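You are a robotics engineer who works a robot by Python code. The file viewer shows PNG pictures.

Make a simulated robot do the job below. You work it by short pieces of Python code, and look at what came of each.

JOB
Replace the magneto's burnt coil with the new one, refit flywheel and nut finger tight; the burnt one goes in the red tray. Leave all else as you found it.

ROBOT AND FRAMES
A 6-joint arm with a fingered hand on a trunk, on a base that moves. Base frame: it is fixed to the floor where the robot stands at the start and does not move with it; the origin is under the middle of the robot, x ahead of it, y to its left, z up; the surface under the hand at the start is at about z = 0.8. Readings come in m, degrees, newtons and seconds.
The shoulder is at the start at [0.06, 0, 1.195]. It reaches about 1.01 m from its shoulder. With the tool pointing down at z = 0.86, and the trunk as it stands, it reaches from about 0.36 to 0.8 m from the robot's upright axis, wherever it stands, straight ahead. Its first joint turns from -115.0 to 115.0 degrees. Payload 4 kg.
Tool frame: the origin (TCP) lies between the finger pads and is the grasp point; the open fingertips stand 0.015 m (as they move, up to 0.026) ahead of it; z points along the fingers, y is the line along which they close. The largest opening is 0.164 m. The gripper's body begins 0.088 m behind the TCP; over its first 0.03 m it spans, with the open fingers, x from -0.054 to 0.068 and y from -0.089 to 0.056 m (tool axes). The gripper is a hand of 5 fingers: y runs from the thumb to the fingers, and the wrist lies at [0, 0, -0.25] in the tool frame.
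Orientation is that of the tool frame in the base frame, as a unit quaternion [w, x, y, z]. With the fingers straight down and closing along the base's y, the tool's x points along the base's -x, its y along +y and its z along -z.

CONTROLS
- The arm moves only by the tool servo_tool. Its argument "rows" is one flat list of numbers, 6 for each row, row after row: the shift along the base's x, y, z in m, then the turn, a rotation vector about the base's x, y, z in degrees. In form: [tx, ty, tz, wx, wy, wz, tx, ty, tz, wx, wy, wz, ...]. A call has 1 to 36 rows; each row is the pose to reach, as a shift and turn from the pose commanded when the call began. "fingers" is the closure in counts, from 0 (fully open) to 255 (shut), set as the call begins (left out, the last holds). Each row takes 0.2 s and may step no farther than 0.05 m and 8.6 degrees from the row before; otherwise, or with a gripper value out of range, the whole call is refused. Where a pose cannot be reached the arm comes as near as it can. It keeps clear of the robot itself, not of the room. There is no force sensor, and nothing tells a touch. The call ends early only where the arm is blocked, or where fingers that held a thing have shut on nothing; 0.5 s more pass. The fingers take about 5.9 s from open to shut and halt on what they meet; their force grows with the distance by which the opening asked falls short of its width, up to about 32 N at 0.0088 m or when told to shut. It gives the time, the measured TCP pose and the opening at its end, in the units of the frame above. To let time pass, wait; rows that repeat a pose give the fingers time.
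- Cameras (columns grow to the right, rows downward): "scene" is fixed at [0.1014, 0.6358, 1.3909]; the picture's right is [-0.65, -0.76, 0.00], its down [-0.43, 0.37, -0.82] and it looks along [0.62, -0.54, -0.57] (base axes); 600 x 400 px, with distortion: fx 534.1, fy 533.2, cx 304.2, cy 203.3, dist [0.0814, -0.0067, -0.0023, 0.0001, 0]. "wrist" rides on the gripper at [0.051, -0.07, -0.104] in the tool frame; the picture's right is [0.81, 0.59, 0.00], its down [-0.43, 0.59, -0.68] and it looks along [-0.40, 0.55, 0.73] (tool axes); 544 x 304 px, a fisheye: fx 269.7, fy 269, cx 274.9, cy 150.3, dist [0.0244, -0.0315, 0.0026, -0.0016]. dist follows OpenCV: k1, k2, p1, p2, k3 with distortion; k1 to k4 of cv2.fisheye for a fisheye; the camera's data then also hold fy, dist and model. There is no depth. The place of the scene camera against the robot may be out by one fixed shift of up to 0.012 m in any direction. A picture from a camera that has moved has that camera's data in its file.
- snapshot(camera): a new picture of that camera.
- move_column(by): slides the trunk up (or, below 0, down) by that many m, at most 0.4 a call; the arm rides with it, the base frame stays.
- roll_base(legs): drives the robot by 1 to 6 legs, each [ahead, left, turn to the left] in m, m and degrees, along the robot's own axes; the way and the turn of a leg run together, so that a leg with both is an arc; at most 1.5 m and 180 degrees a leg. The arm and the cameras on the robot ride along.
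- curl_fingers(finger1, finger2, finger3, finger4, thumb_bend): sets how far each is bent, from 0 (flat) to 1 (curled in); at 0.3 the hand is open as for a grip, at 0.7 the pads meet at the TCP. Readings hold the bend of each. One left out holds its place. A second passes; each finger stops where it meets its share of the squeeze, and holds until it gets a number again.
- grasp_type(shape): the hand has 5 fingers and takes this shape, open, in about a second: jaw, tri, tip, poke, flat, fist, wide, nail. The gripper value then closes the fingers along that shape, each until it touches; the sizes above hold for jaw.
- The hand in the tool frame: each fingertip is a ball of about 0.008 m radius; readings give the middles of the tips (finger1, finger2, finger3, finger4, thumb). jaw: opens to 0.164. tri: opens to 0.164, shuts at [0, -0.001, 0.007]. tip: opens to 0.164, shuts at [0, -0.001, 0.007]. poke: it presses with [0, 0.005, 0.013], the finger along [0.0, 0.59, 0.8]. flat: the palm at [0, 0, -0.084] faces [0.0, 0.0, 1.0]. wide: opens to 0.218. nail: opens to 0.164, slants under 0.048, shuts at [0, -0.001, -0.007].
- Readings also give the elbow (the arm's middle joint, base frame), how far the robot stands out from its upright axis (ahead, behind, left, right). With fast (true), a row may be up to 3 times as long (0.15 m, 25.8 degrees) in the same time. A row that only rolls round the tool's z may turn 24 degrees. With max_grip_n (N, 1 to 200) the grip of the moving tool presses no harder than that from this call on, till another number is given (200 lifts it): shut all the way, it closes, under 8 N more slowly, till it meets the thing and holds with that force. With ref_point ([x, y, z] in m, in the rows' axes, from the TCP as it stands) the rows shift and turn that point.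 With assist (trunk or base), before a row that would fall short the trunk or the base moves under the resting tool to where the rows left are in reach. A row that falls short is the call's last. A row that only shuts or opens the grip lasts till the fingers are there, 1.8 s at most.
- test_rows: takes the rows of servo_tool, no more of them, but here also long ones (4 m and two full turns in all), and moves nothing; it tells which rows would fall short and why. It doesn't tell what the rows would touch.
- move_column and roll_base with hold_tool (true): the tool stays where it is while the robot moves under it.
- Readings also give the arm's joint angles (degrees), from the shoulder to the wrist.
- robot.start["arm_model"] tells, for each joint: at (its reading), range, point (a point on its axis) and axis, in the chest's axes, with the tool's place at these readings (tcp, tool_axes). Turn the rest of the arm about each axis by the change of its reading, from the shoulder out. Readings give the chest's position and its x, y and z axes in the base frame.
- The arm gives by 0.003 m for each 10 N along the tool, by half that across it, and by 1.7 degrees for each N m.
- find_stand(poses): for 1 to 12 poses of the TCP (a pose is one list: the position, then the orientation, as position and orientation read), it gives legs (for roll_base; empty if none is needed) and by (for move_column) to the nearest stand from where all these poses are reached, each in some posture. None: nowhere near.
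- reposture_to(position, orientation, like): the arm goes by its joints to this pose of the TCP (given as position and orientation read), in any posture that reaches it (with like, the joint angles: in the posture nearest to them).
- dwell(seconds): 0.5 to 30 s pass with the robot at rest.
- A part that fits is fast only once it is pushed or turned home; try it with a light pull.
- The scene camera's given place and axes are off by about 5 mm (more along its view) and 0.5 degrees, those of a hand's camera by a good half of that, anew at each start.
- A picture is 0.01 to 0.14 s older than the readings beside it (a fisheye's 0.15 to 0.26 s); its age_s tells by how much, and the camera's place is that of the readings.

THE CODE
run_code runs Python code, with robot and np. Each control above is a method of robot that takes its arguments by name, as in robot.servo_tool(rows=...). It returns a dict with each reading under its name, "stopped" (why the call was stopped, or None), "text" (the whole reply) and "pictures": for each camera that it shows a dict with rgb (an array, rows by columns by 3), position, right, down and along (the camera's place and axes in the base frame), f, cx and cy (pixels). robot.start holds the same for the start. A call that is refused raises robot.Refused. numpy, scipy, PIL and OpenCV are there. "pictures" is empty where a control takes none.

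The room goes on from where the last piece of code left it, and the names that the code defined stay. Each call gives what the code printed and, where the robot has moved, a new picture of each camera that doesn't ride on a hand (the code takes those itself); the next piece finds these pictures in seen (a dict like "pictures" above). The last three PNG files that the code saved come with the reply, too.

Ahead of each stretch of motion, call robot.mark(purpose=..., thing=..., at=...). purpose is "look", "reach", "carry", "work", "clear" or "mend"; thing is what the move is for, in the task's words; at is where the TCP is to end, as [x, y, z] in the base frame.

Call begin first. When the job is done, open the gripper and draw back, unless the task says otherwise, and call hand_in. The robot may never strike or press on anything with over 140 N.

Request:
begin()

```text
The code runs in /workdir/runs/start0.
time_s: 0.0
position: [0.5184, 0.0253, 1.0069]
orientation: [0.0, 0.0, 1.0, -0.001]
width: 0.1639
shape: jaw
bend: [0.3, 0.3, 0.3, 0.3, 0.3]
fingertips: [[0.085, -0.0279, 0.0069], [0.0533, 0.0727, 0.0078], [-0.0527, 0.0733, 0.0067], [-0.0844, -0.0279, 0.0068], [-0.0005, -0.0903, 0.007]]
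joint angles: [-3.0, 18.0, 0.0, 117.3, 0.0, 44.7, -87.0]
elbow: [0.2039, 0.0106, 1.5181]
trunk travel left (down, up): [-0.723, 0.267]
robot x, y, heading: [0.0013, -0.0027, 0.2]
stands out: [0.615, 0.308, 0.308, 0.308]
chest position: [0.002, 0.0005, 1.1956]
chest axes: [[1.0, 0.0, -0.0013], [0.0, 1.0, -0.0009], [0.0013, 0.0009, 1.0]]
at 0 s; pictures: scene
```

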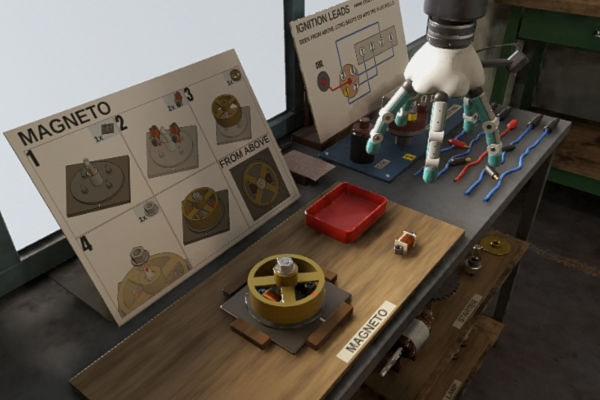

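```python
from PIL import Image
import cv2, json
print(robot.start.keys())
print(robot.start['arm_model'])
s=robot.snapshot(camera='scene'); w=robot.snapshot(camera='wrist')
print(s['text']); print(w['text'])
S=s['pictures']['scene']; W=w['pictures']['wrist']
print({k:v for k,v in S.items() if k!='rgb'}); print({k:v for k,v in W.items() if k!='rgb'})
def crop(img,box,scale,name):
    im=Image.fromarray(np.asarray(img).astype(np.uint8)).crop(box)
    im=im.resize((int(im.width*scale),int(im.height*scale)),Image.BICUBIC); im.save(name)
crop(S['rgb'],(0,40,310,340),4,'a.png')
crop(S['rgb'],(200,170,450,370),5,'b.png')
crop(W['rgb'],(0,0,544,304),2.5,'c.png')
```

```text
dict_keys(['stopped', 'text', 'time_s', 'position', 'orientation', 'width', 'shape', 'bend', 'fingertips', 'joint angles', 'elbow', 'trunk travel left (down, up)', 'robot x, y, heading', 'stands out', 'chest position', 'chest axes', 'pictures', 'arm_model'])
{'at': [-3.04, 17.98, 0.0, 117.31, -0.01, 44.69, -86.96], 'range': [[-112.0, 112.0], [-18.0, 155.0], [0.0, 0.0], [2.0, 147.0], [-164.0, 164.0], [-81.0, 81.0], [-172.0, 172.0]], 'point': [[0.0586, -0.001, -0.0996], [0.0585, -0.0011, 0.0004], [0.091, 0.0005, 0.1011], [0.2039, 0.0063, 0.3241], [0.3225, 0.0127, 0.2597], [0.5158, 0.0231, 0.0646], [0.5159, 0.0232, -0.0054]], 'axis': [[0.0013, 0.0009, -1.0], [-0.0531, 0.9986, 0.0009], [0.0, 0.0, 0.0], [-0.0531, 0.9986, 0.0009], [0.7033, 0.038, -0.7098], [-0.0531, 0.9986, 0.0008], [0.0015, 0.0009, -1.0]], 'slides': [False, False, False, False, False, False, False], 'tcp': [0.5162, 0.0233, -0.1854], 'tool_axes': [[-1.0, -0.0001, -0.0015], [-0.0001, 1.0, 0.0009], [0.0015, 0.0009, -1.0]]}
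taken
taken
{'position': array([0.1014, 0.6358, 1.3909]), 'right': array([-0.6541, -0.7564,  0.    ]), 'down': array([-0.4276,  0.3697, -0.8249]), 'along': array([ 0.624 , -0.5396, -0.5653]), 'f': 534.1, 'cx': 304.2, 'cy': 203.3, 'fy': 533.2, 'dist': array([ 0.0814, -0.0067, -0.0023,  0.0001,  0.    ]), 'model': 'radial', 'age_s': 0.105}
{'position': array([ 0.4678, -0.0449,  1.1095]), 'right': array([-8.091e-01,  5.877e-01,  2.000e-04]), 'down': array([0.4326, 0.5953, 0.6771]), 'along': array([ 0.3979,  0.5479, -0.7359]), 'f': 269.7, 'cx': 274.9, 'cy': 150.3, 'fy': 269.0, 'dist': array([ 0.0244, -0.0315,  0.0026, -0.0016]), 'model': 'fisheye', 'age_s': 0.231}
at 0 s; pictures: a.png, b.png, c.png
```

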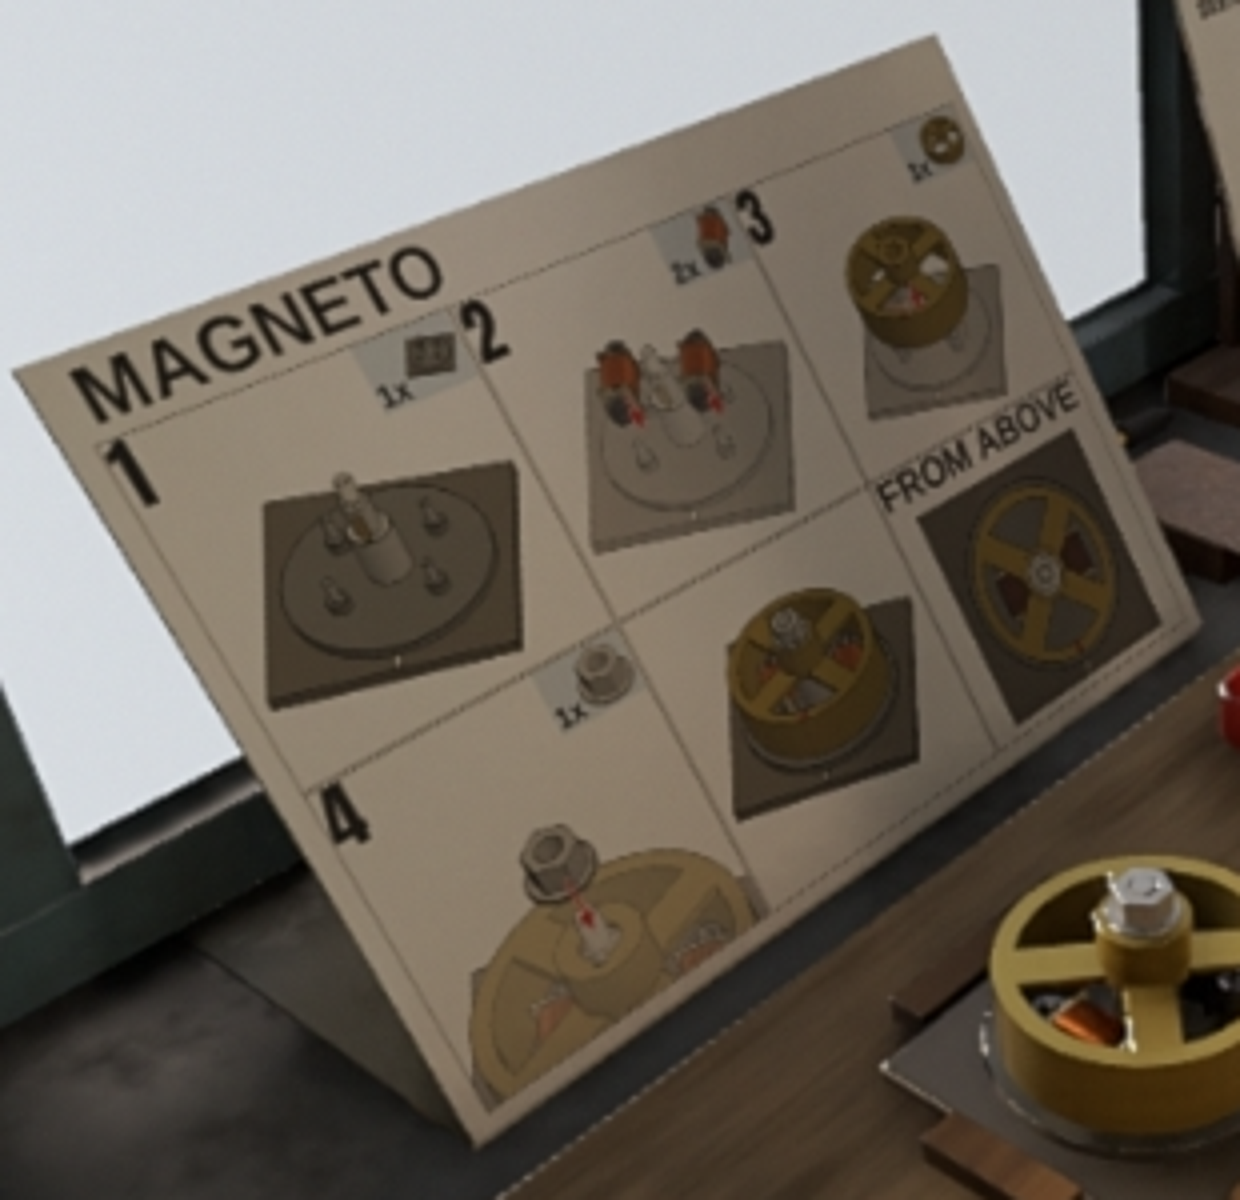

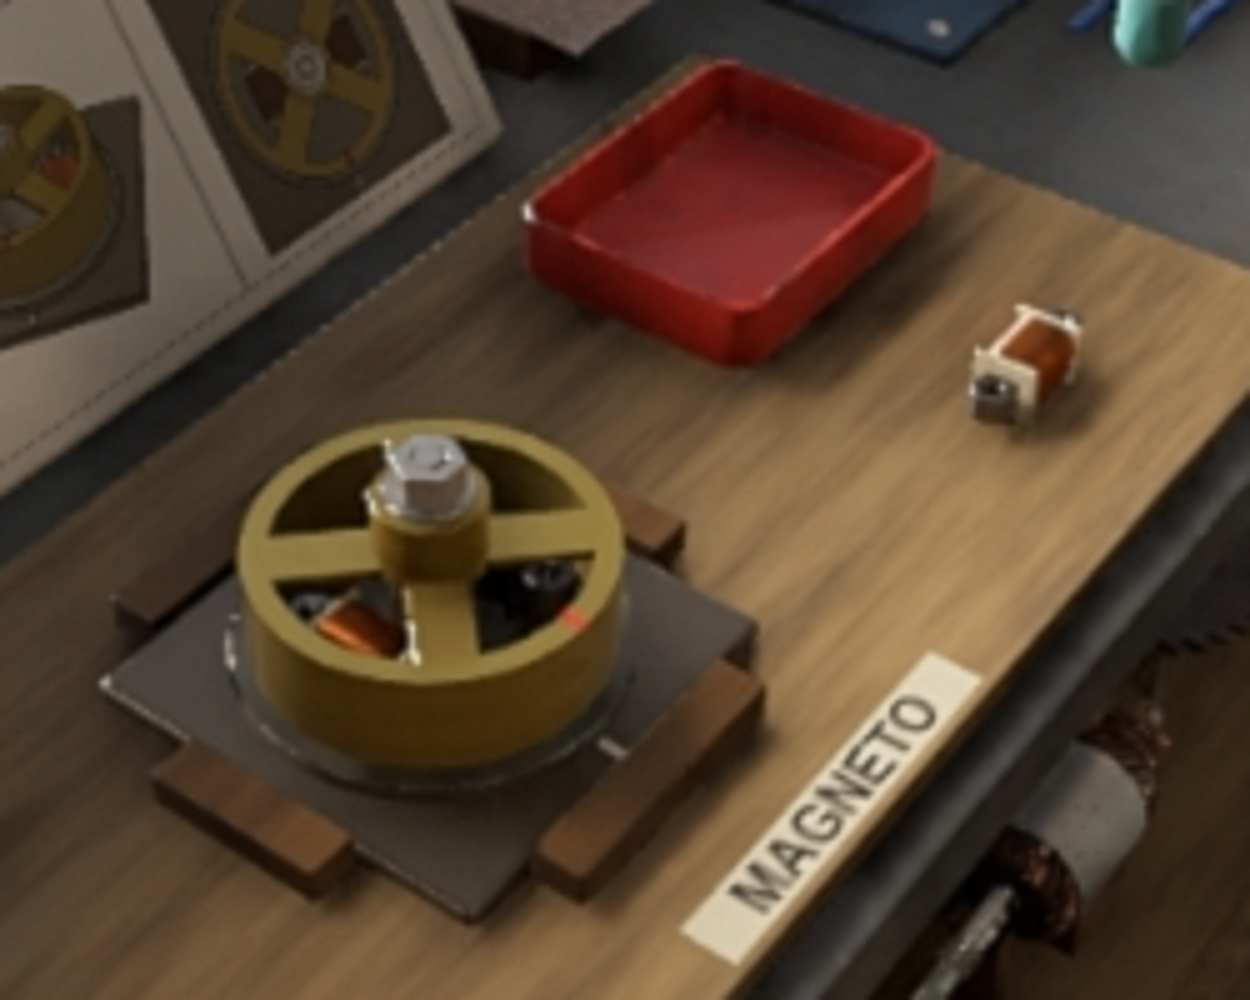

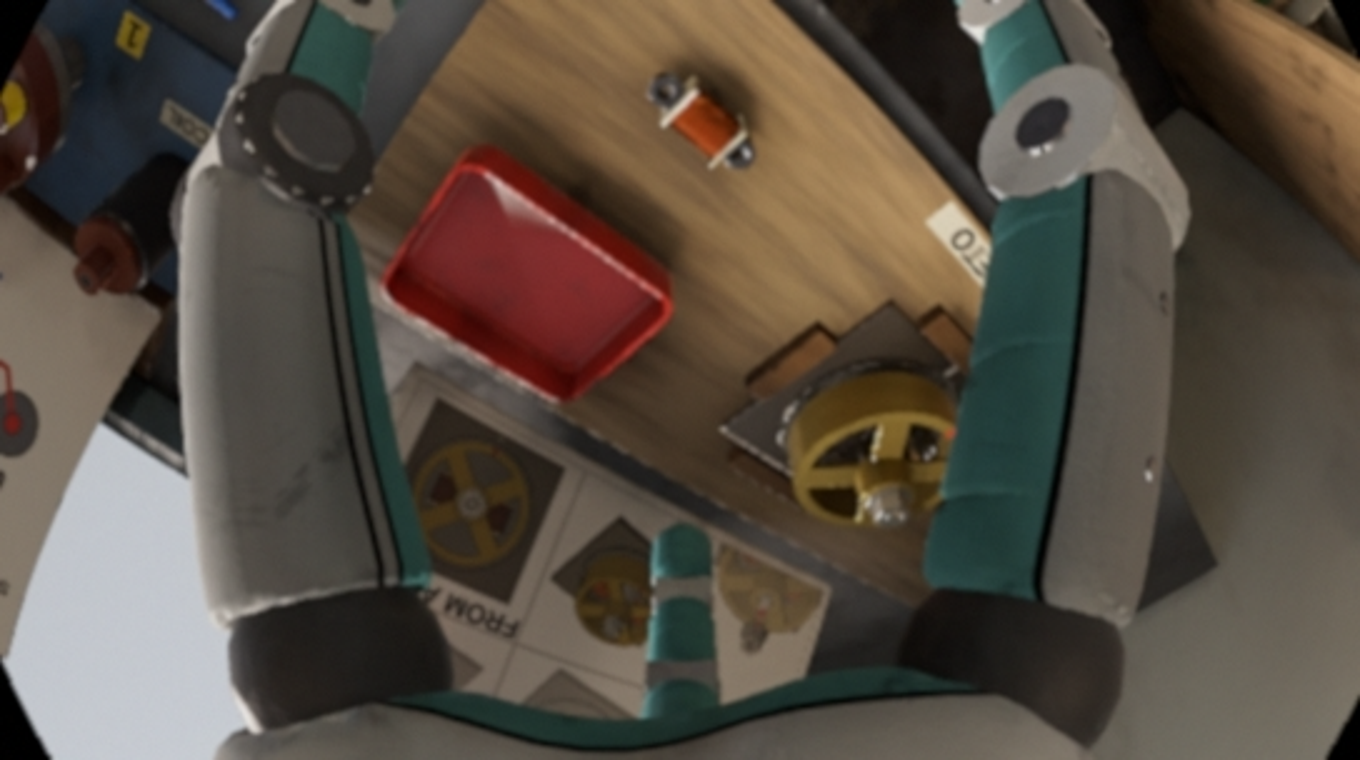

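```python
from scipy.spatial.transform import Rotation as Rot
from scipy.optimize import least_squares
def Kof(P): return np.array([[P['f'],0,P['cx']],[0,P['fy'],P['cy']],[0,0,1.]])
def Rof(P): return np.array([P['right'],P['down'],P['along']],float)
def ray(P,uv):
    uv=np.array(uv,float).reshape(-1,1,2)
    if P['model']=='fisheye': n=cv2.fisheye.undistortPoints(uv,Kof(P),np.array(P['dist'],float))
    else: n=cv2.undistortPoints(uv,Kof(P),np.array(P['dist'],float))
    n=n.reshape(-1,2); d=np.c_[n,np.ones(len(n))]@Rof(P)
    d/=np.linalg.norm(d,axis=1)[:,None]
    return d[0] if len(d)==1 else d
def proj(P,X):
    X=np.array(X,float).reshape(-1,3); c=(X-P['position'])@Rof(P).T
    if P['model']=='fisheye':
        r=np.hypot(c[:,0],c[:,1]); th=np.arctan2(r,c[:,2]); k=P['dist']
        td=th*(1+k[0]*th**2+k[1]*th**4+k[2]*th**6+k[3]*th**8)
        s=td/np.maximum(r,1e-12)
        uv=np.c_[P['f']*c[:,0]*s+P['cx'],P['fy']*c[:,1]*s+P['cy']]
    else:
        uv=cv2.projectPoints(c,np.zeros(3),np.zeros(3),Kof(P),np.array(P['dist'],float))[0].reshape(-1,2)
    return uv[0] if len(uv)==1 else uv
def onz(P,uv,z):
    d=ray(P,uv); p=np.array(P['position'])
    return p+d*((z-p[2])/d[...,2])[...,None]
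def tri(obs):
    A=np.zeros((3,3)); b=np.zeros(3)
    for P,uv in obs:
        d=ray(P,uv); M=np.eye(3)-np.outer(d,d); A+=M; b+=M@P['position']
    X=np.linalg.solve(A,b)
    return X,[np.round(proj(P,X)-np.array(uv),1) for P,uv in obs]
np.set_printoptions(precision=4,suppress=True)
S0,W0=S,W
def sb(x,y): return (200+x/5-0.5,170+y/5-0.5)
def wc(x,y): return (x/2.5-0.5,y/2.5-0.5)
for n,a,b in [('nut top',sb(428,455),wc(886,510)),('plate corner far right hidden',sb(755,622),wc(891,301)),('coil',sb(1036,345),wc(704,122)),('coil hole near',sb(990,385),wc(741,154)),('red mark',sb(573,621),wc(950,433)),('tray c1',sb(527,212),wc(566,401)),('tray c2',sb(742,308),wc(672,302)),('tray c3',sb(934,146),wc(470,158)),('tray c4',sb(724,62),wc(385,285)),('label',sb(932,652),wc(927,222)),('label2',sb(982,678),wc(953,201))]:
    print(n,tri([(S0,a),(W0,b)]))
crop(S['rgb'],(235,240,340,340),11,'a.png')
crop(S['rgb'],(380,220,430,265),20,'b.png')
crop(W['rgb'],(240,10,320,80),12,'c.png')
```

```text
nut top (array([0.5598, 0.273 , 0.8884]), [array([1.3, 1.5]), array([-1.1,  1.7])])
plate corner far right hidden (array([0.5035, 0.1937, 0.8161]), [array([0.6, 0.4]), array([-0.5,  0.7])])
coil (array([0.5239, 0.0439, 0.8351]), [array([-0.2, -0.1]), array([ 0.1, -0.2])])
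coil hole near (array([0.5214, 0.0677, 0.8312]), [array([0.5, 0.3]), array([-0.5,  0.7])])
red mark (array([0.5073, 0.2658, 0.8596]), [array([0.3, 0.3]), array([-0.2,  0.3])])
tray c1 (array([0.6822, 0.1299, 0.8421]), [array([0.8, 1.2]), array([-1. ,  1.5])])
tray c2 (array([0.5928, 0.1107, 0.8415]), [array([1.2, 1.2]), array([-1.3,  2. ])])
tray c3 (array([ 0.6137, -0.0073,  0.8454]), [array([0.9, 0.8]), array([-1.1,  1.8])])
tray c4 (array([0.7026, 0.0117, 0.8452]), [array([1.2, 1.7]), array([-1.7,  2.6])])
label (array([0.4637, 0.1599, 0.8128]), [array([-0.3, -0.2]), array([ 0.2, -0.3])])
label2 (array([0.4466, 0.1564, 0.8125]), [array([-0.1, -0.1]), array([ 0. , -0.1])])
at 0 s; pictures: a.png, b.png, c.png
```

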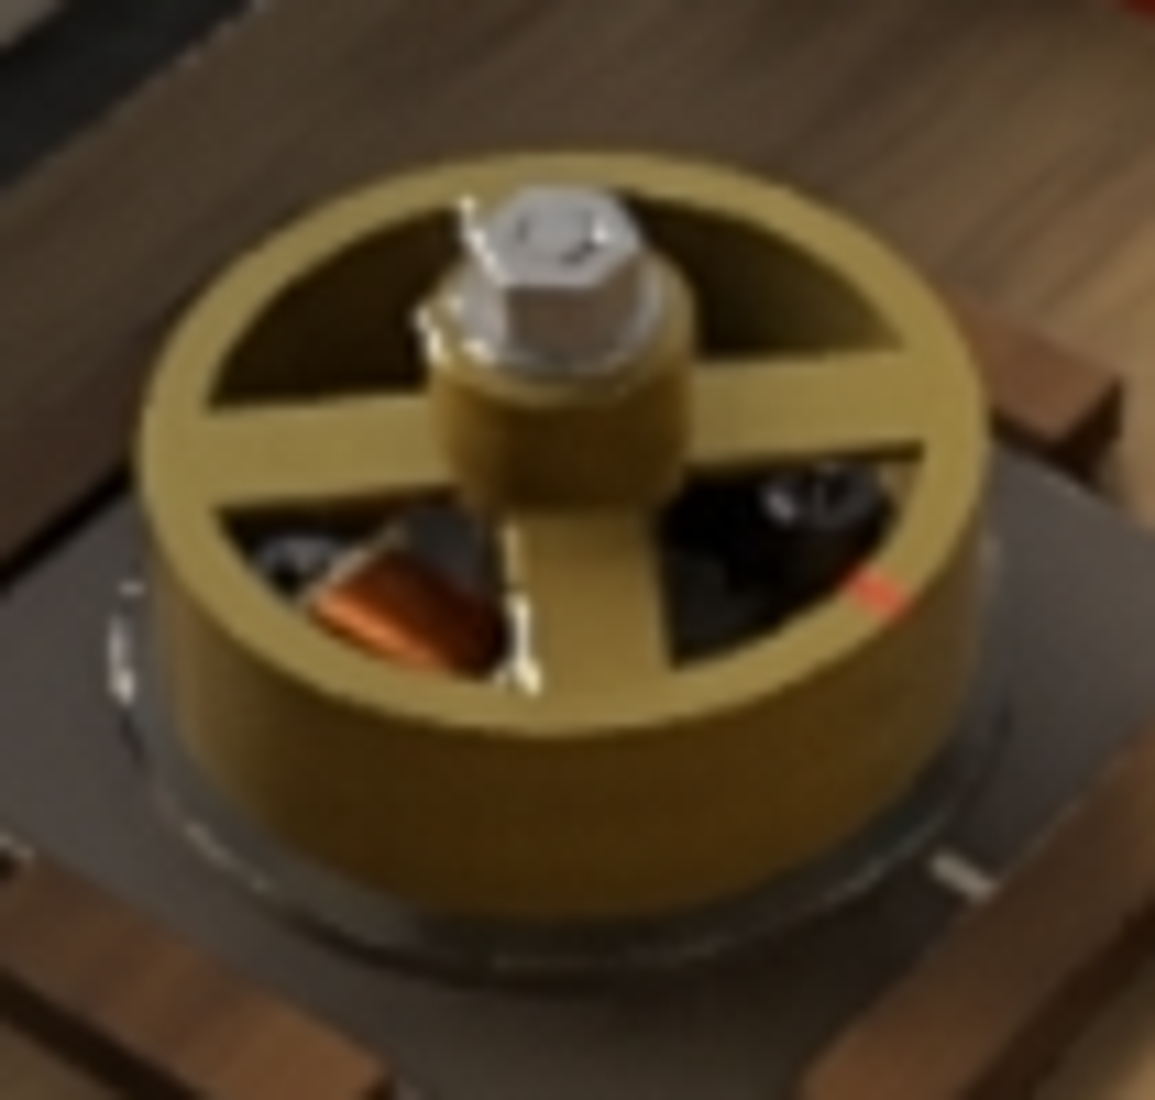

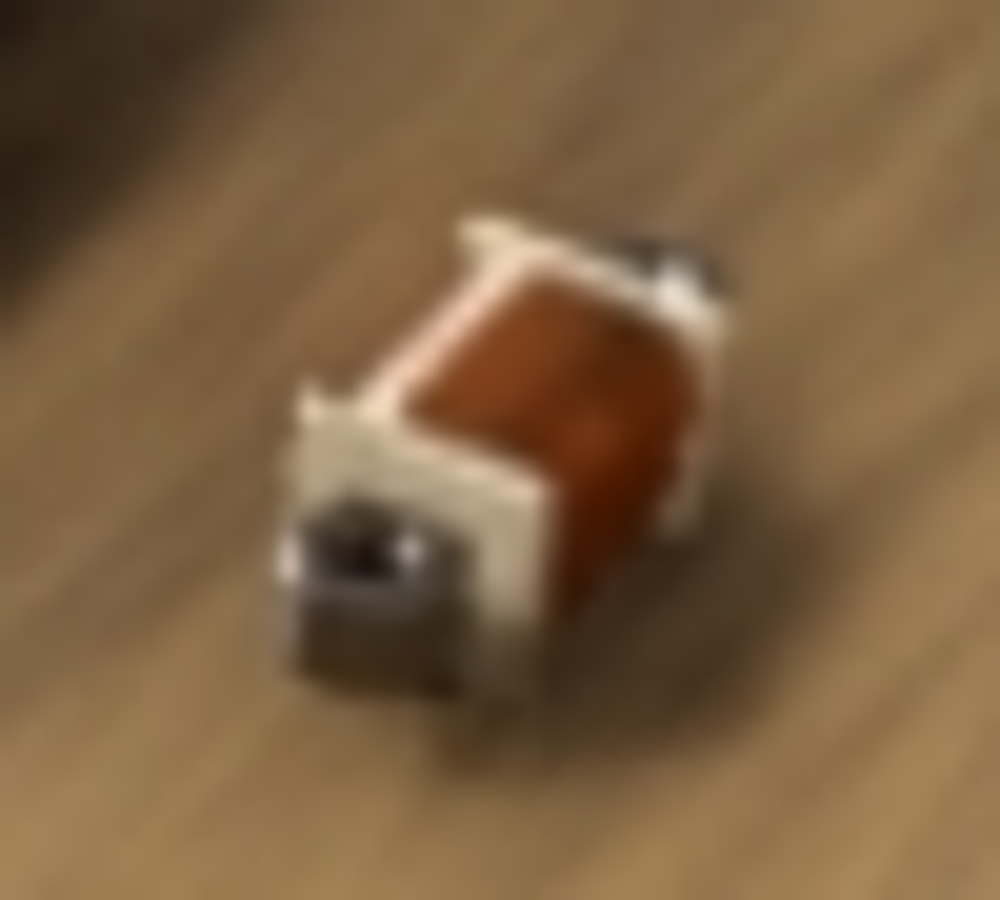

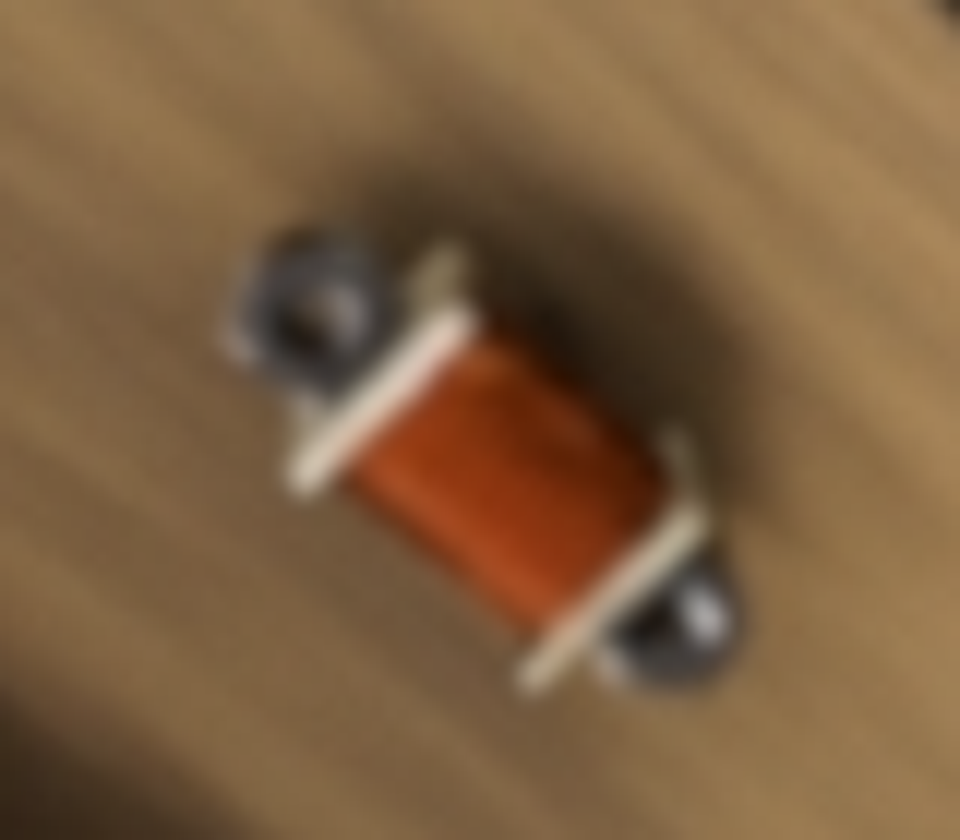

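```python
def snap(cam,n=6):
    ims=[];P=None
    for i in range(n):
        P=robot.snapshot(camera=cam)['pictures'][cam]; ims.append(np.asarray(P['rgb'],float))
    P=dict(P); P['rgb']=np.mean(ims,0); P['sd']=np.std(ims,0).mean(); return P
S0=snap('scene',12); W0=snap('wrist',12); print(S0['sd'],W0['sd'])
src=np.float32([[14/4,370/4+40],[935/4,35/4+40],[1203/4,622/4+40],[478/4,1145/4+40]])-0.5
dst=np.float32([[0,0],[1600,0],[1600,1130],[0,1130]])
H=cv2.getPerspectiveTransform(src,dst)
im=cv2.warpPerspective(S0['rgb'].astype(np.float32),H,(1600,1130),flags=cv2.INTER_LANCZOS4)
Image.fromarray(np.clip(im*1.6,0,255).astype(np.uint8)).save('a.png')
crop(np.clip(S0['rgb']*1.3,0,255),(350,0,550,200),5,'b.png')
```

```text
0.716446628819093 3.5007999371861156
at 0 s; pictures: a.png, b.png
```

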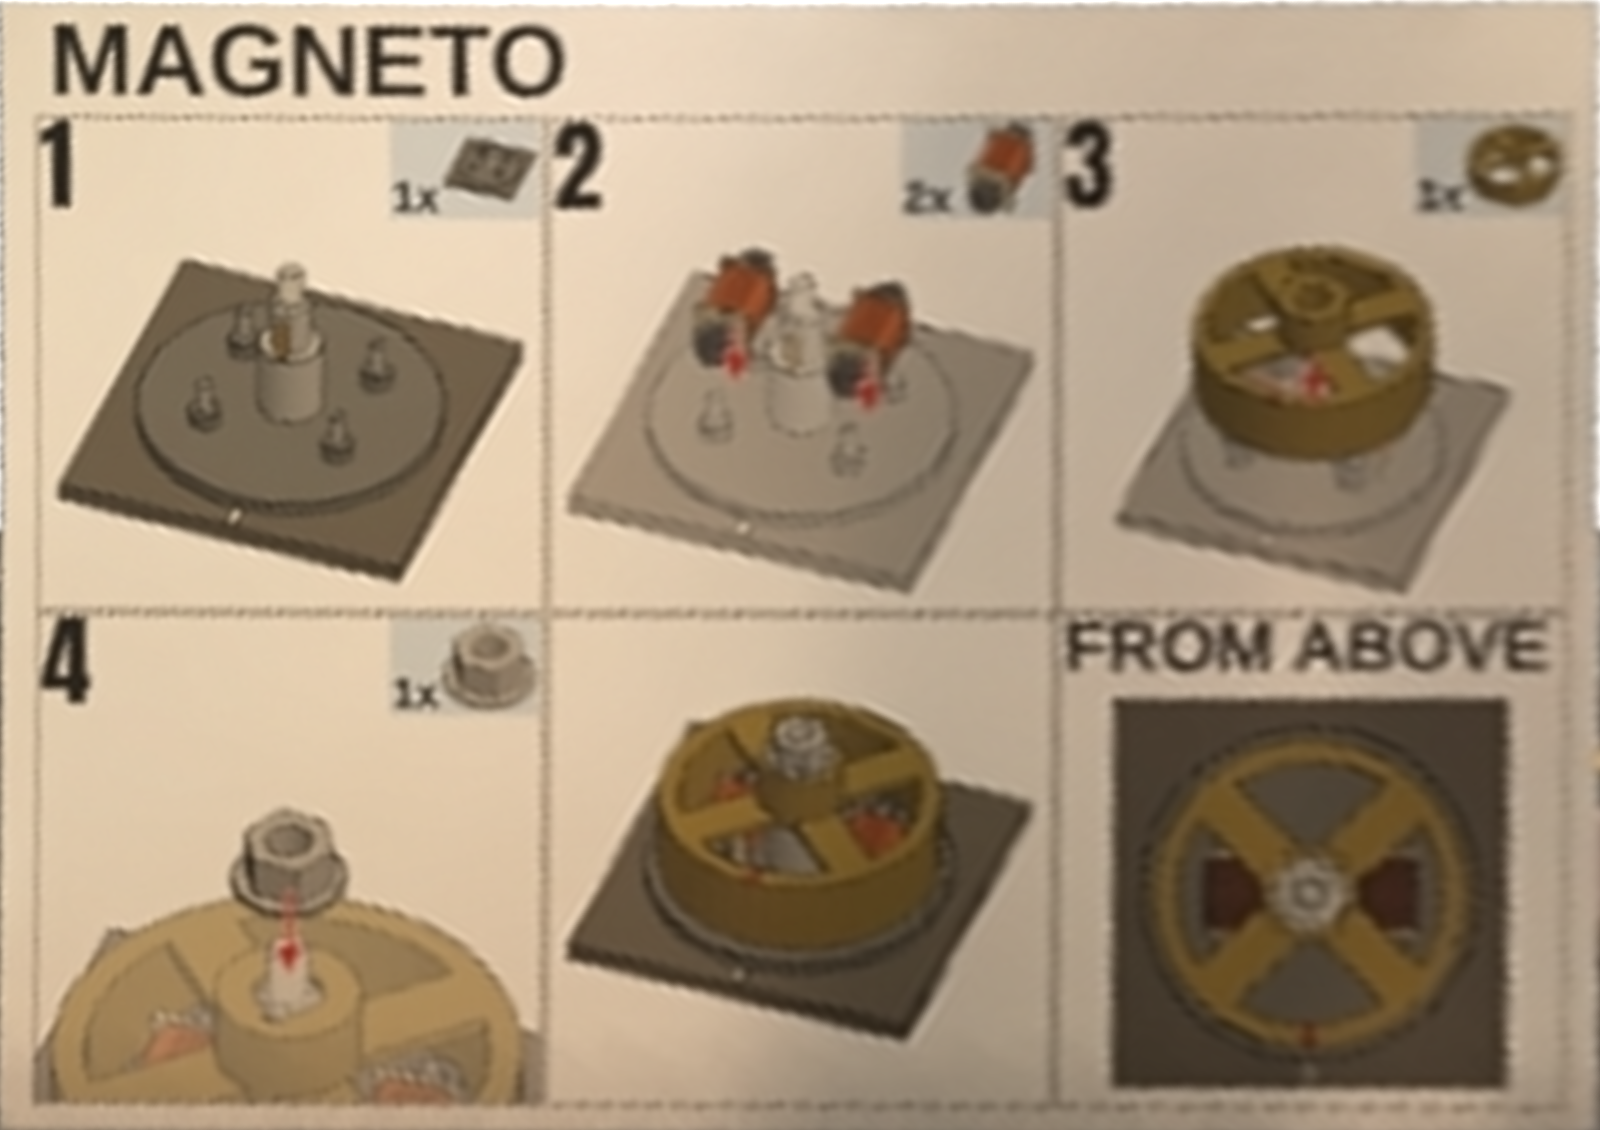

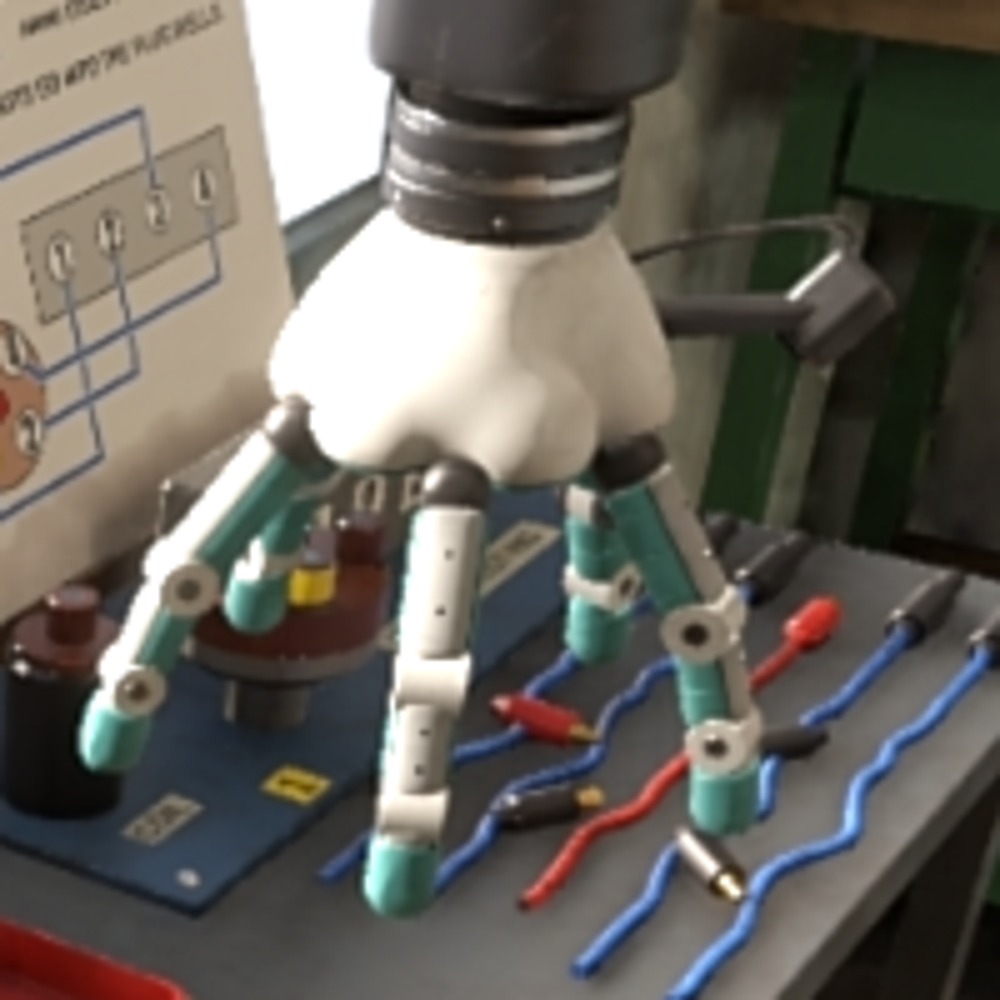

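```python
from PIL import ImageDraw
def Rq(q): return Rot.from_quat([q[1],q[2],q[3],q[0]])
def tipsW(r): return Rq(r['orientation']).apply(np.array(r['fingertips']))+np.array(r['position'])
def circ(c,r,n=72):
    a=np.linspace(0,2*np.pi,n+1); return np.c_[c[0]+r*np.cos(a),c[1]+r*np.sin(a),np.full(n+1,c[2])]
def show(P,box,scale,name,lines=(),pts=(),balls=(),gain=1.0,gamma=1.0,grid=0):
    a=np.clip(255*(np.asarray(P['rgb'],float)*gain/255)**gamma,0,255)
    im=Image.fromarray(a.astype(np.uint8)).crop(box)
    im=im.resize((int(im.width*scale),int(im.height*scale)),Image.LANCZOS); d=ImageDraw.Draw(im)
    T=lambda uv:(np.array(uv).reshape(-1,2)+0.5-np.array(box[:2]))*scale
    for L in lines:
        d.line([tuple(p) for p in T(proj(P,L))],fill=(0,255,255),width=1)
    for p in pts:
        u=T(proj(P,p))[0]; d.line([u[0]-6,u[1],u[0]+6,u[1]],fill=(255,0,255)); d.line([u[0],u[1]-6,u[0],u[1]+6],fill=(255,0,255))
    for p in balls:
        v=np.array(p)-P['position']; v/=np.linalg.norm(v); e1=np.cross(v,[0.3,0.2,1]); e1/=np.linalg.norm(e1); e2=np.cross(v,e1)
        t=np.linspace(0,2*np.pi,37)[:,None]; L=np.array(p)+0.008*(np.cos(t)*e1+np.sin(t)*e2)
        d.line([tuple(q) for q in T(proj(P,L))],fill=(255,255,0),width=1)
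    if grid:
        for x in range((box[0]//grid+1)*grid,box[2],grid):
            u=T([x,0])[0][0]; d.line([u,0,u,8],fill=(255,255,255)); d.text((u+2,8),str(x),fill=(255,255,255))
        for y in range((box[1]//grid+1)*grid,box[3],grid):
            u=T([0,y])[0][1]; d.line([0,u,8,u],fill=(255,255,255)); d.text((10,u-5),str(y),fill=(255,255,255))
    im.save(name)
def px(box,scale,*xy): return (np.array(xy,float).reshape(-1,2)/scale+np.array(box[:2])-0.5).squeeze()
r0=robot.start
show(S0,(355,90,515,200),8,'a.png',balls=tipsW(r0),gain=1.3)
show(W0,(200,100,420,304),5,'b.png',balls=tipsW(r0),gain=1.3,lines=[circ([0.559,0.273,0.8596],0.055)])
show(S0,(215,240,360,360),9,'c.png',gain=1.3,lines=[circ([0.559,0.273,0.8596],0.055),circ([0.559,0.273,0.878],0.017)])
for n,uv in [('sheet bl',(478/4,1145/4+40)),('sheet br',(1203/4,622/4+40))]: print(n,onz(S0,uv,0.80))
for uv in [(71,379),(465,229),(338,181),(310,399)]: print(onz(S0,uv,0.812))
```

```text
sheet bl [0.6895 0.4814 0.8   ]
sheet br [0.7791 0.0589 0.8   ]
[0.634  0.5685 0.812 ]
[ 0.4918 -0.0799  0.812 ]
[ 0.7563 -0.0217  0.812 ]
[0.4099 0.3595 0.812 ]
at 0 s; pictures: a.png, b.png, c.png
```

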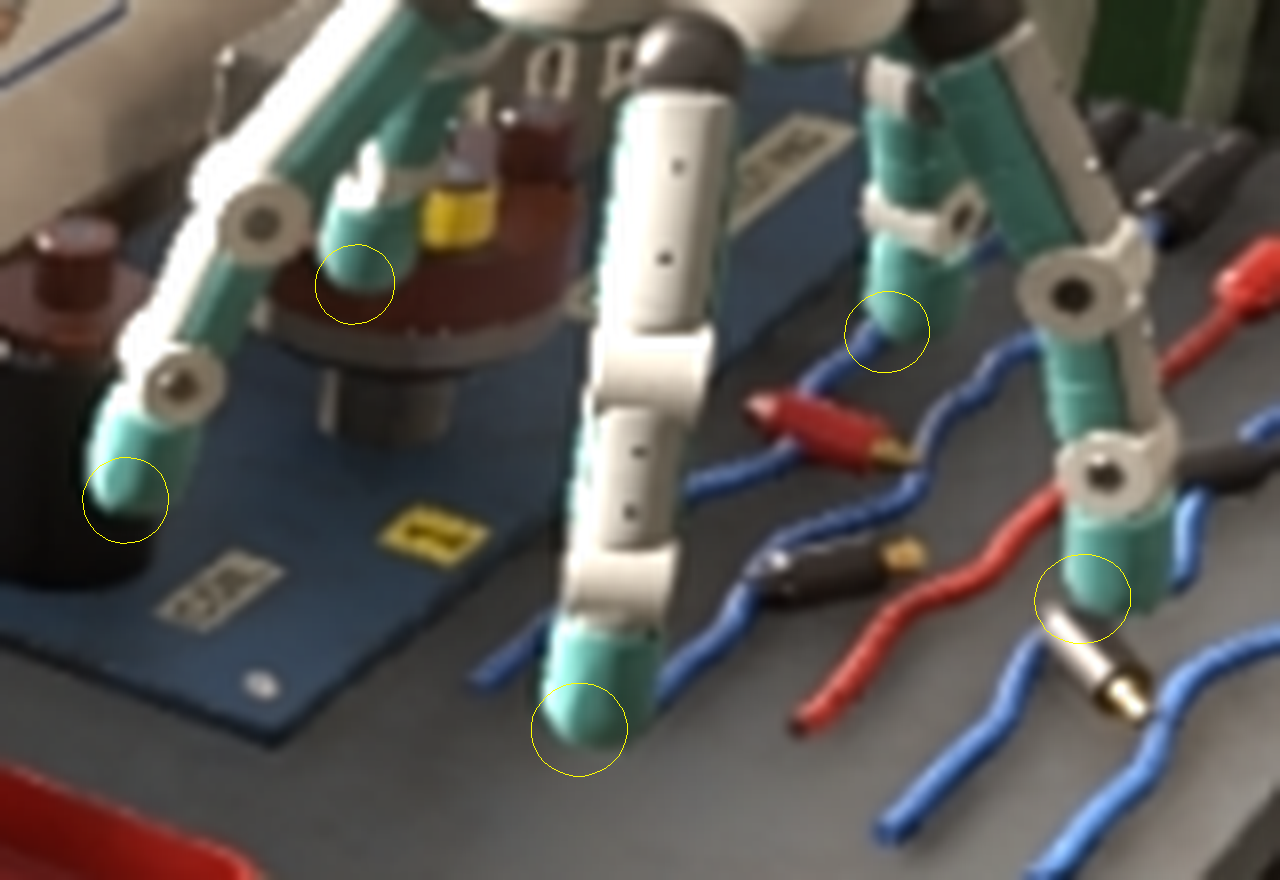

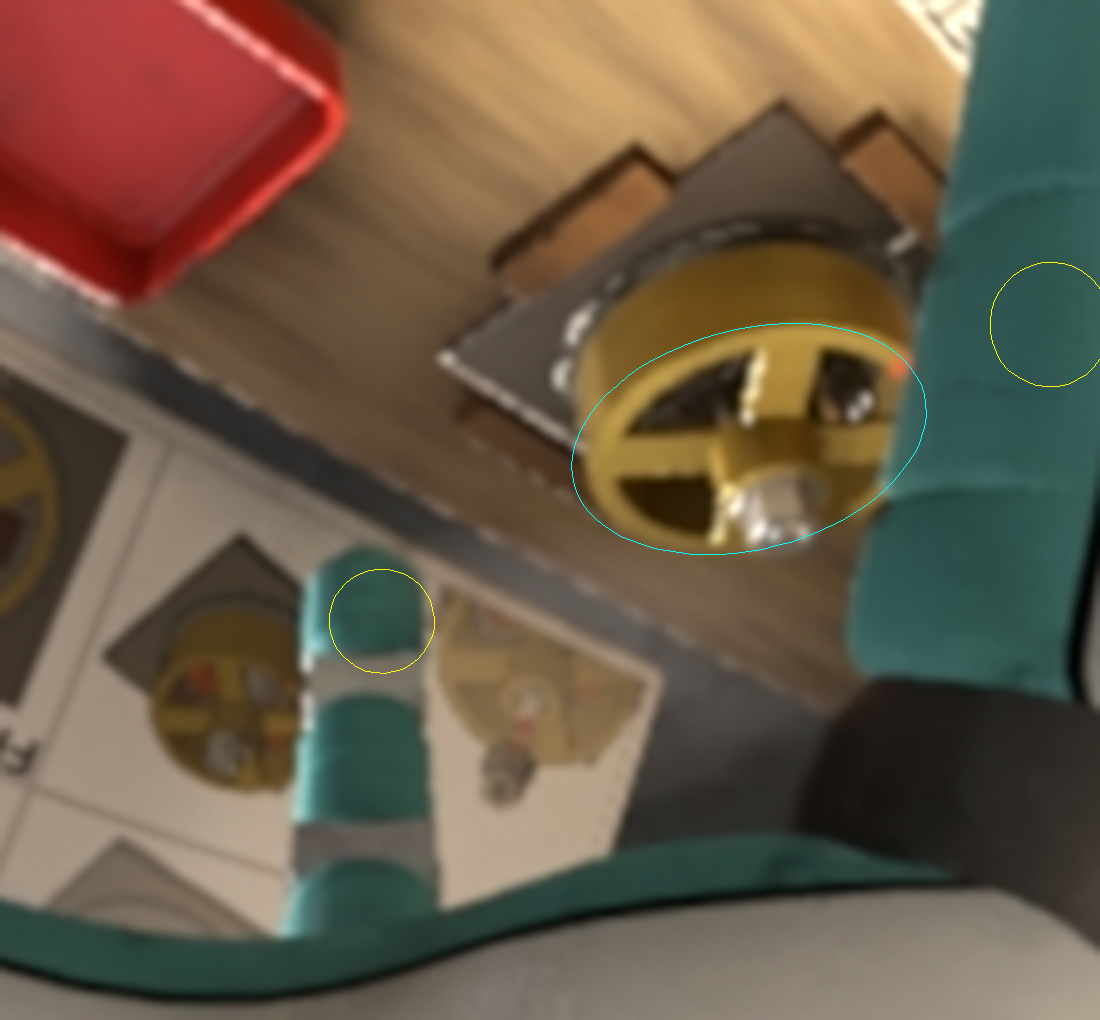

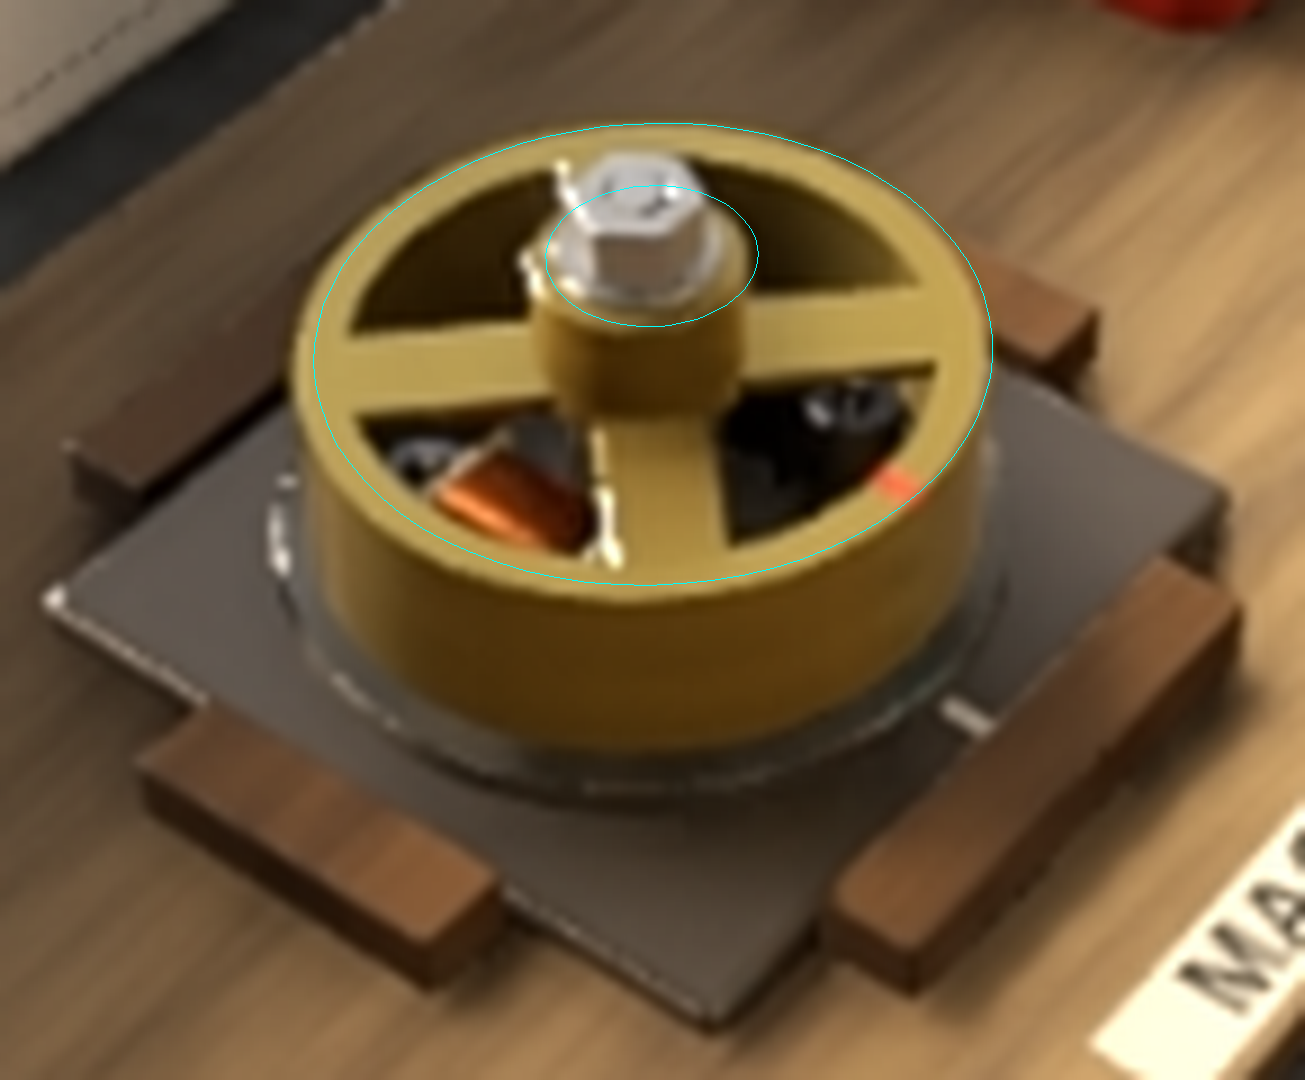

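```python
cmd={'p':np.array(r0['position'],float),'yaw':0.0}
log=[]
def yawof(r):
    x=Rq(r['orientation']).apply([-1,0,0]); return np.degrees(np.arctan2(x[1],x[0]))
def report(r):
    z=Rq(r['orientation']).apply([0,0,1])
    print('t',r['time_s'],'stop',r['stopped'],'pos',r['position'],'d(mm)',np.round((np.array(r['position'])-cmd['p'])*1000,1),'yaw',round(cmd['yaw'],1),'dyaw',round((yawof(r)-cmd['yaw']+180)%360-180,2),'tilt',np.round(np.degrees(z[:2]),2),'w',r['width'],'j7',r['joint angles'][-1])
def send(poses,**kw):
    global last
    rows=[]
    for p in poses: rows+=list(np.array(p[:3])-cmd['p'])+[0,0,p[3]-cmd['yaw']]
    r=robot.servo_tool(rows=[float(v) for v in rows],**kw)
    cmd['p']=np.array(poses[-1][:3],float); cmd['yaw']=float(poses[-1][3])
    last=r; log.append((cmd['p'].copy(),cmd['yaw'],r)); report(r)
    if r['stopped']: print(r['text'])
    return r
def path(wps,step=0.035,dy=8.4):
    cur=np.r_[cmd['p'],cmd['yaw']]; out=[]
    for w in wps:
        st=w[4] if len(w)>4 else step
        w=np.array(w[:4],float); n=max(1,int(np.ceil(max(np.linalg.norm(w[:3]-cur[:3])/st,abs(w[3]-cur[3])/dy)-1e-9)))
        out+=[cur+(w-cur)*(i+1)/n for i in range(n)]; cur=w
    return out
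views={}
def look(name,n=8):
    Wv=snap('wrist',n); Sv=snap('scene',3); views[name]=dict(W=Wv,S=Sv,r=last,cmd=(cmd['p'].copy(),cmd['yaw'])); return Wv,Sv
views['0']=dict(W=W0,S=S0,r=r0,cmd=(cmd['p'].copy(),0.))
robot.mark(purpose='reach',thing='nut',at=[0.56,0.273,0.893])
r=robot.grasp_type(shape='tri'); print(r['text'])
r=send(path([(0.555,0.24,0.985,-67)]),fingers=150); print(r['text'])
W1,S1=look('1')
show(W1,(0,0,544,304),2.5,'a.png',balls=tipsW(r),gain=1.2)
```

```text
time_s: 0.9
position: [0.5188, 0.0255, 1.007]
orientation: [0.0, 0.0, 1.0, -0.001]
width: 0.1639
shape: tri
bend: [0.0, 0.3, 0.3, 0.0, 0.25]
fingertips: [[0.1119, -0.0358, -0.0096], [0.0533, 0.0727, 0.0078], [-0.0527, 0.0733, 0.0067], [-0.1126, -0.0356, -0.0093], [-0.0005, -0.0903, 0.007]]
joint angles: [-3.1, 18.1, 0.0, 117.2, -0.1, 44.8, -86.9]
elbow: [0.2039, 0.0106, 1.5181]
trunk travel left (down, up): [-0.723, 0.267]
robot x, y, heading: [0.0013, -0.0027, 0.2]
stands out: [0.644, 0.308, 0.308, 0.308]
chest position: [0.002, 0.0005, 1.1956]
chest axes: [[1.0, 0.0, -0.0013], [0.0, 1.0, -0.0009], [0.0013, 0.0009, 1.0]]
t 3.7 stop None pos [0.5543, 0.2379, 0.9852] d(mm) [-0.7 -2.1  0.2] yaw -67.0 dyaw 0.0 tilt [ 0.03 -0.16] w 0.0663 j7 2.8
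time_s: 3.7
position: [0.5543, 0.2379, 0.9852]
orientation: [0.001, 0.552, 0.834, -0.001]
width: 0.0663
shape: tri
bend: [0.0, 0.54, 0.54, 0.0, 0.54]
fingertips: [[0.1118, -0.0368, -0.011], [0.0253, 0.0336, 0.0063], [-0.0252, 0.0338, 0.0079], [-0.1124, -0.0368, -0.0106], [-0.0003, -0.0427, 0.0064]]
joint angles: [-25.8, 31.5, 0.0, 99.9, -0.2, 48.6, 2.8]
elbow: [0.2541, 0.0936, 1.4772]
joints allow a turn about the tool's z of: [170.0, -170.0]
trunk travel left (down, up): [-0.723, 0.267]
robot x, y, heading: [0.0013, -0.0027, 0.2]
stands out: [0.633, 0.308, 0.342, 0.308]
chest position: [0.0016, 0.0012, 1.1945]
chest axes: [[1.0, 0.0, -0.0015], [0.0, 1.0, -0.0017], [0.0015, 0.0017, 1.0]]
at 4 s; pictures: scene, a.png
```

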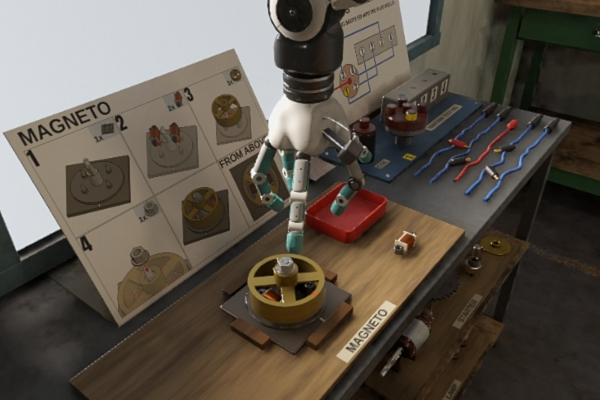

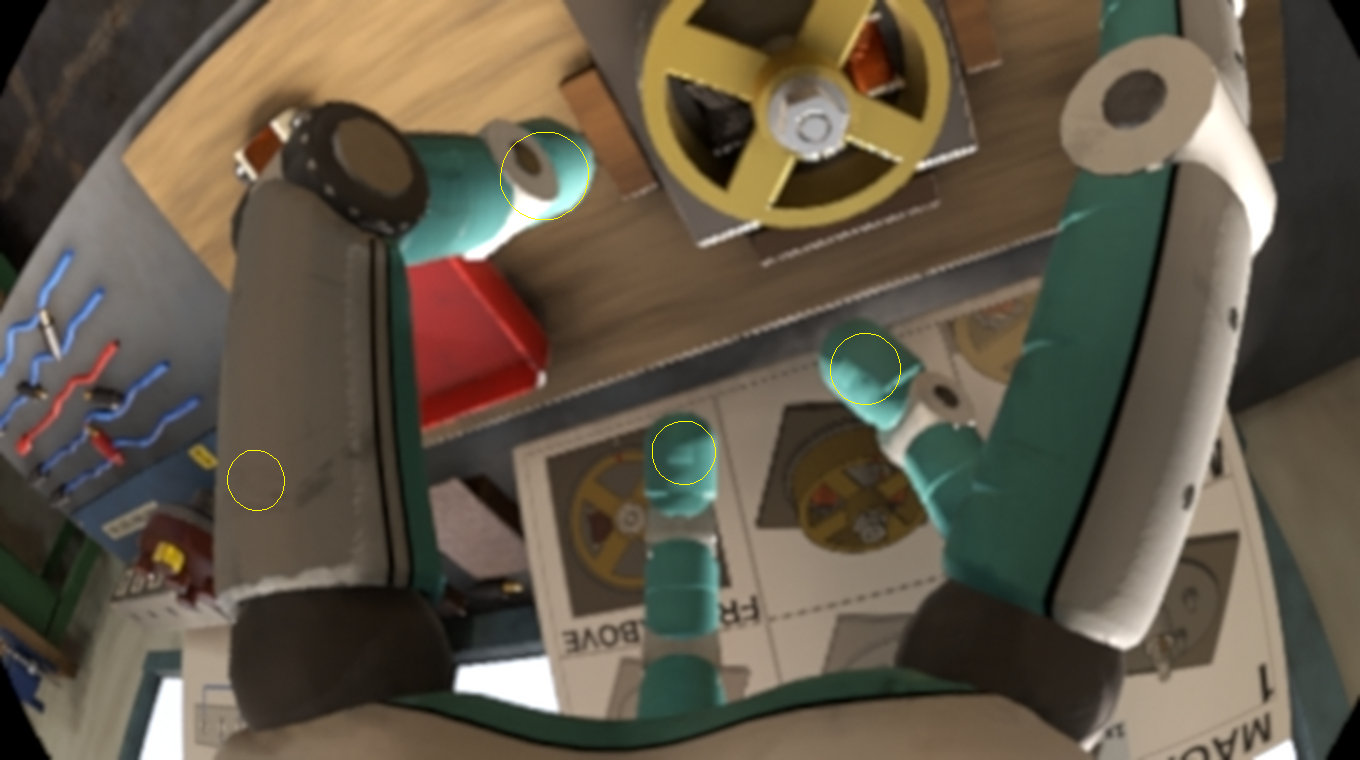

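```python
r=send(path([(0.560,0.275,0.955,-142)]))
W2,S2=look('2')
r=send(path([(0.560,0.275,0.925,-209)]),fingers=175)
W3,S3=look('3')
for k,v in views.items():
    r=v['r']; R=Rq(r['orientation']); print(k,R.inv().apply(v['W']['position']-np.array(r['position'])),R.inv().apply(Rof(v['W'])).ravel())
show(W2,(0,0,544,304),2.5,'a.png',balls=tipsW(views['2']['r']),gain=1.2)
show(W3,(0,0,544,304),2.5,'b.png',balls=tipsW(r),gain=1.2)
print(r['text'])
```

```text
t 5.9 stop None pos [0.5593, 0.2749, 0.9569] d(mm) [-0.7 -0.1  1.9] yaw -142.0 dyaw -0.19 tilt [-0.29 -0.22] w 0.0669 j7 80.9
t 8.1 stop None pos [0.5598, 0.2722, 0.927] d(mm) [-0.2 -2.8  2. ] yaw -209.0 dyaw 0.18 tilt [ 0.14 -0.39] w 0.0519 j7 147.7
0 [ 0.0506 -0.0704 -0.1025] [ 0.8091  0.5877 -0.0014 -0.4326  0.5939 -0.6783 -0.3979  0.5494  0.7348]
1 [ 0.0511 -0.0697 -0.1034] [ 0.8102  0.586  -0.0003 -0.4309  0.5955 -0.6779 -0.3972  0.5495  0.7351]
2 [ 0.0509 -0.0691 -0.1027] [ 0.8085  0.5885 -0.0027 -0.4346  0.5938 -0.6771 -0.3968  0.5486  0.7359]
3 [ 0.0513 -0.0707 -0.1013] [ 0.8087  0.5883  0.0022 -0.4304  0.5941 -0.6796 -0.401   0.5486  0.7337]
time_s: 8.1
position: [0.5598, 0.2722, 0.927]
orientation: [0.003, 0.969, -0.249, 0.002]
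width: 0.0519
shape: tri
bend: [0.0, 0.57, 0.58, 0.0, 0.57]
fingertips: [[0.1118, -0.0368, -0.011], [0.0199, 0.0273, 0.0073], [-0.0203, 0.0272, 0.0078], [-0.1124, -0.0368, -0.0106], [0.0006, -0.0336, 0.0057]]
joint angles: [-28.7, 40.0, 0.0, 95.6, -0.3, 44.4, 147.7]
elbow: [0.2842, 0.1228, 1.4408]
joints allow a turn about the tool's z of: [20.0, -320.0]
trunk travel left (down, up): [-0.723, 0.267]
robot x, y, heading: [0.0013, -0.0027, 0.2]
stands out: [0.689, 0.308, 0.373, 0.308]
chest position: [0.0018, 0.0014, 1.1945]
chest axes: [[1.0, 0.0, -0.0016], [0.0, 1.0, -0.0019], [0.0016, 0.0019, 1.0]]
at 8 s; pictures: scene, a.png, b.png
```

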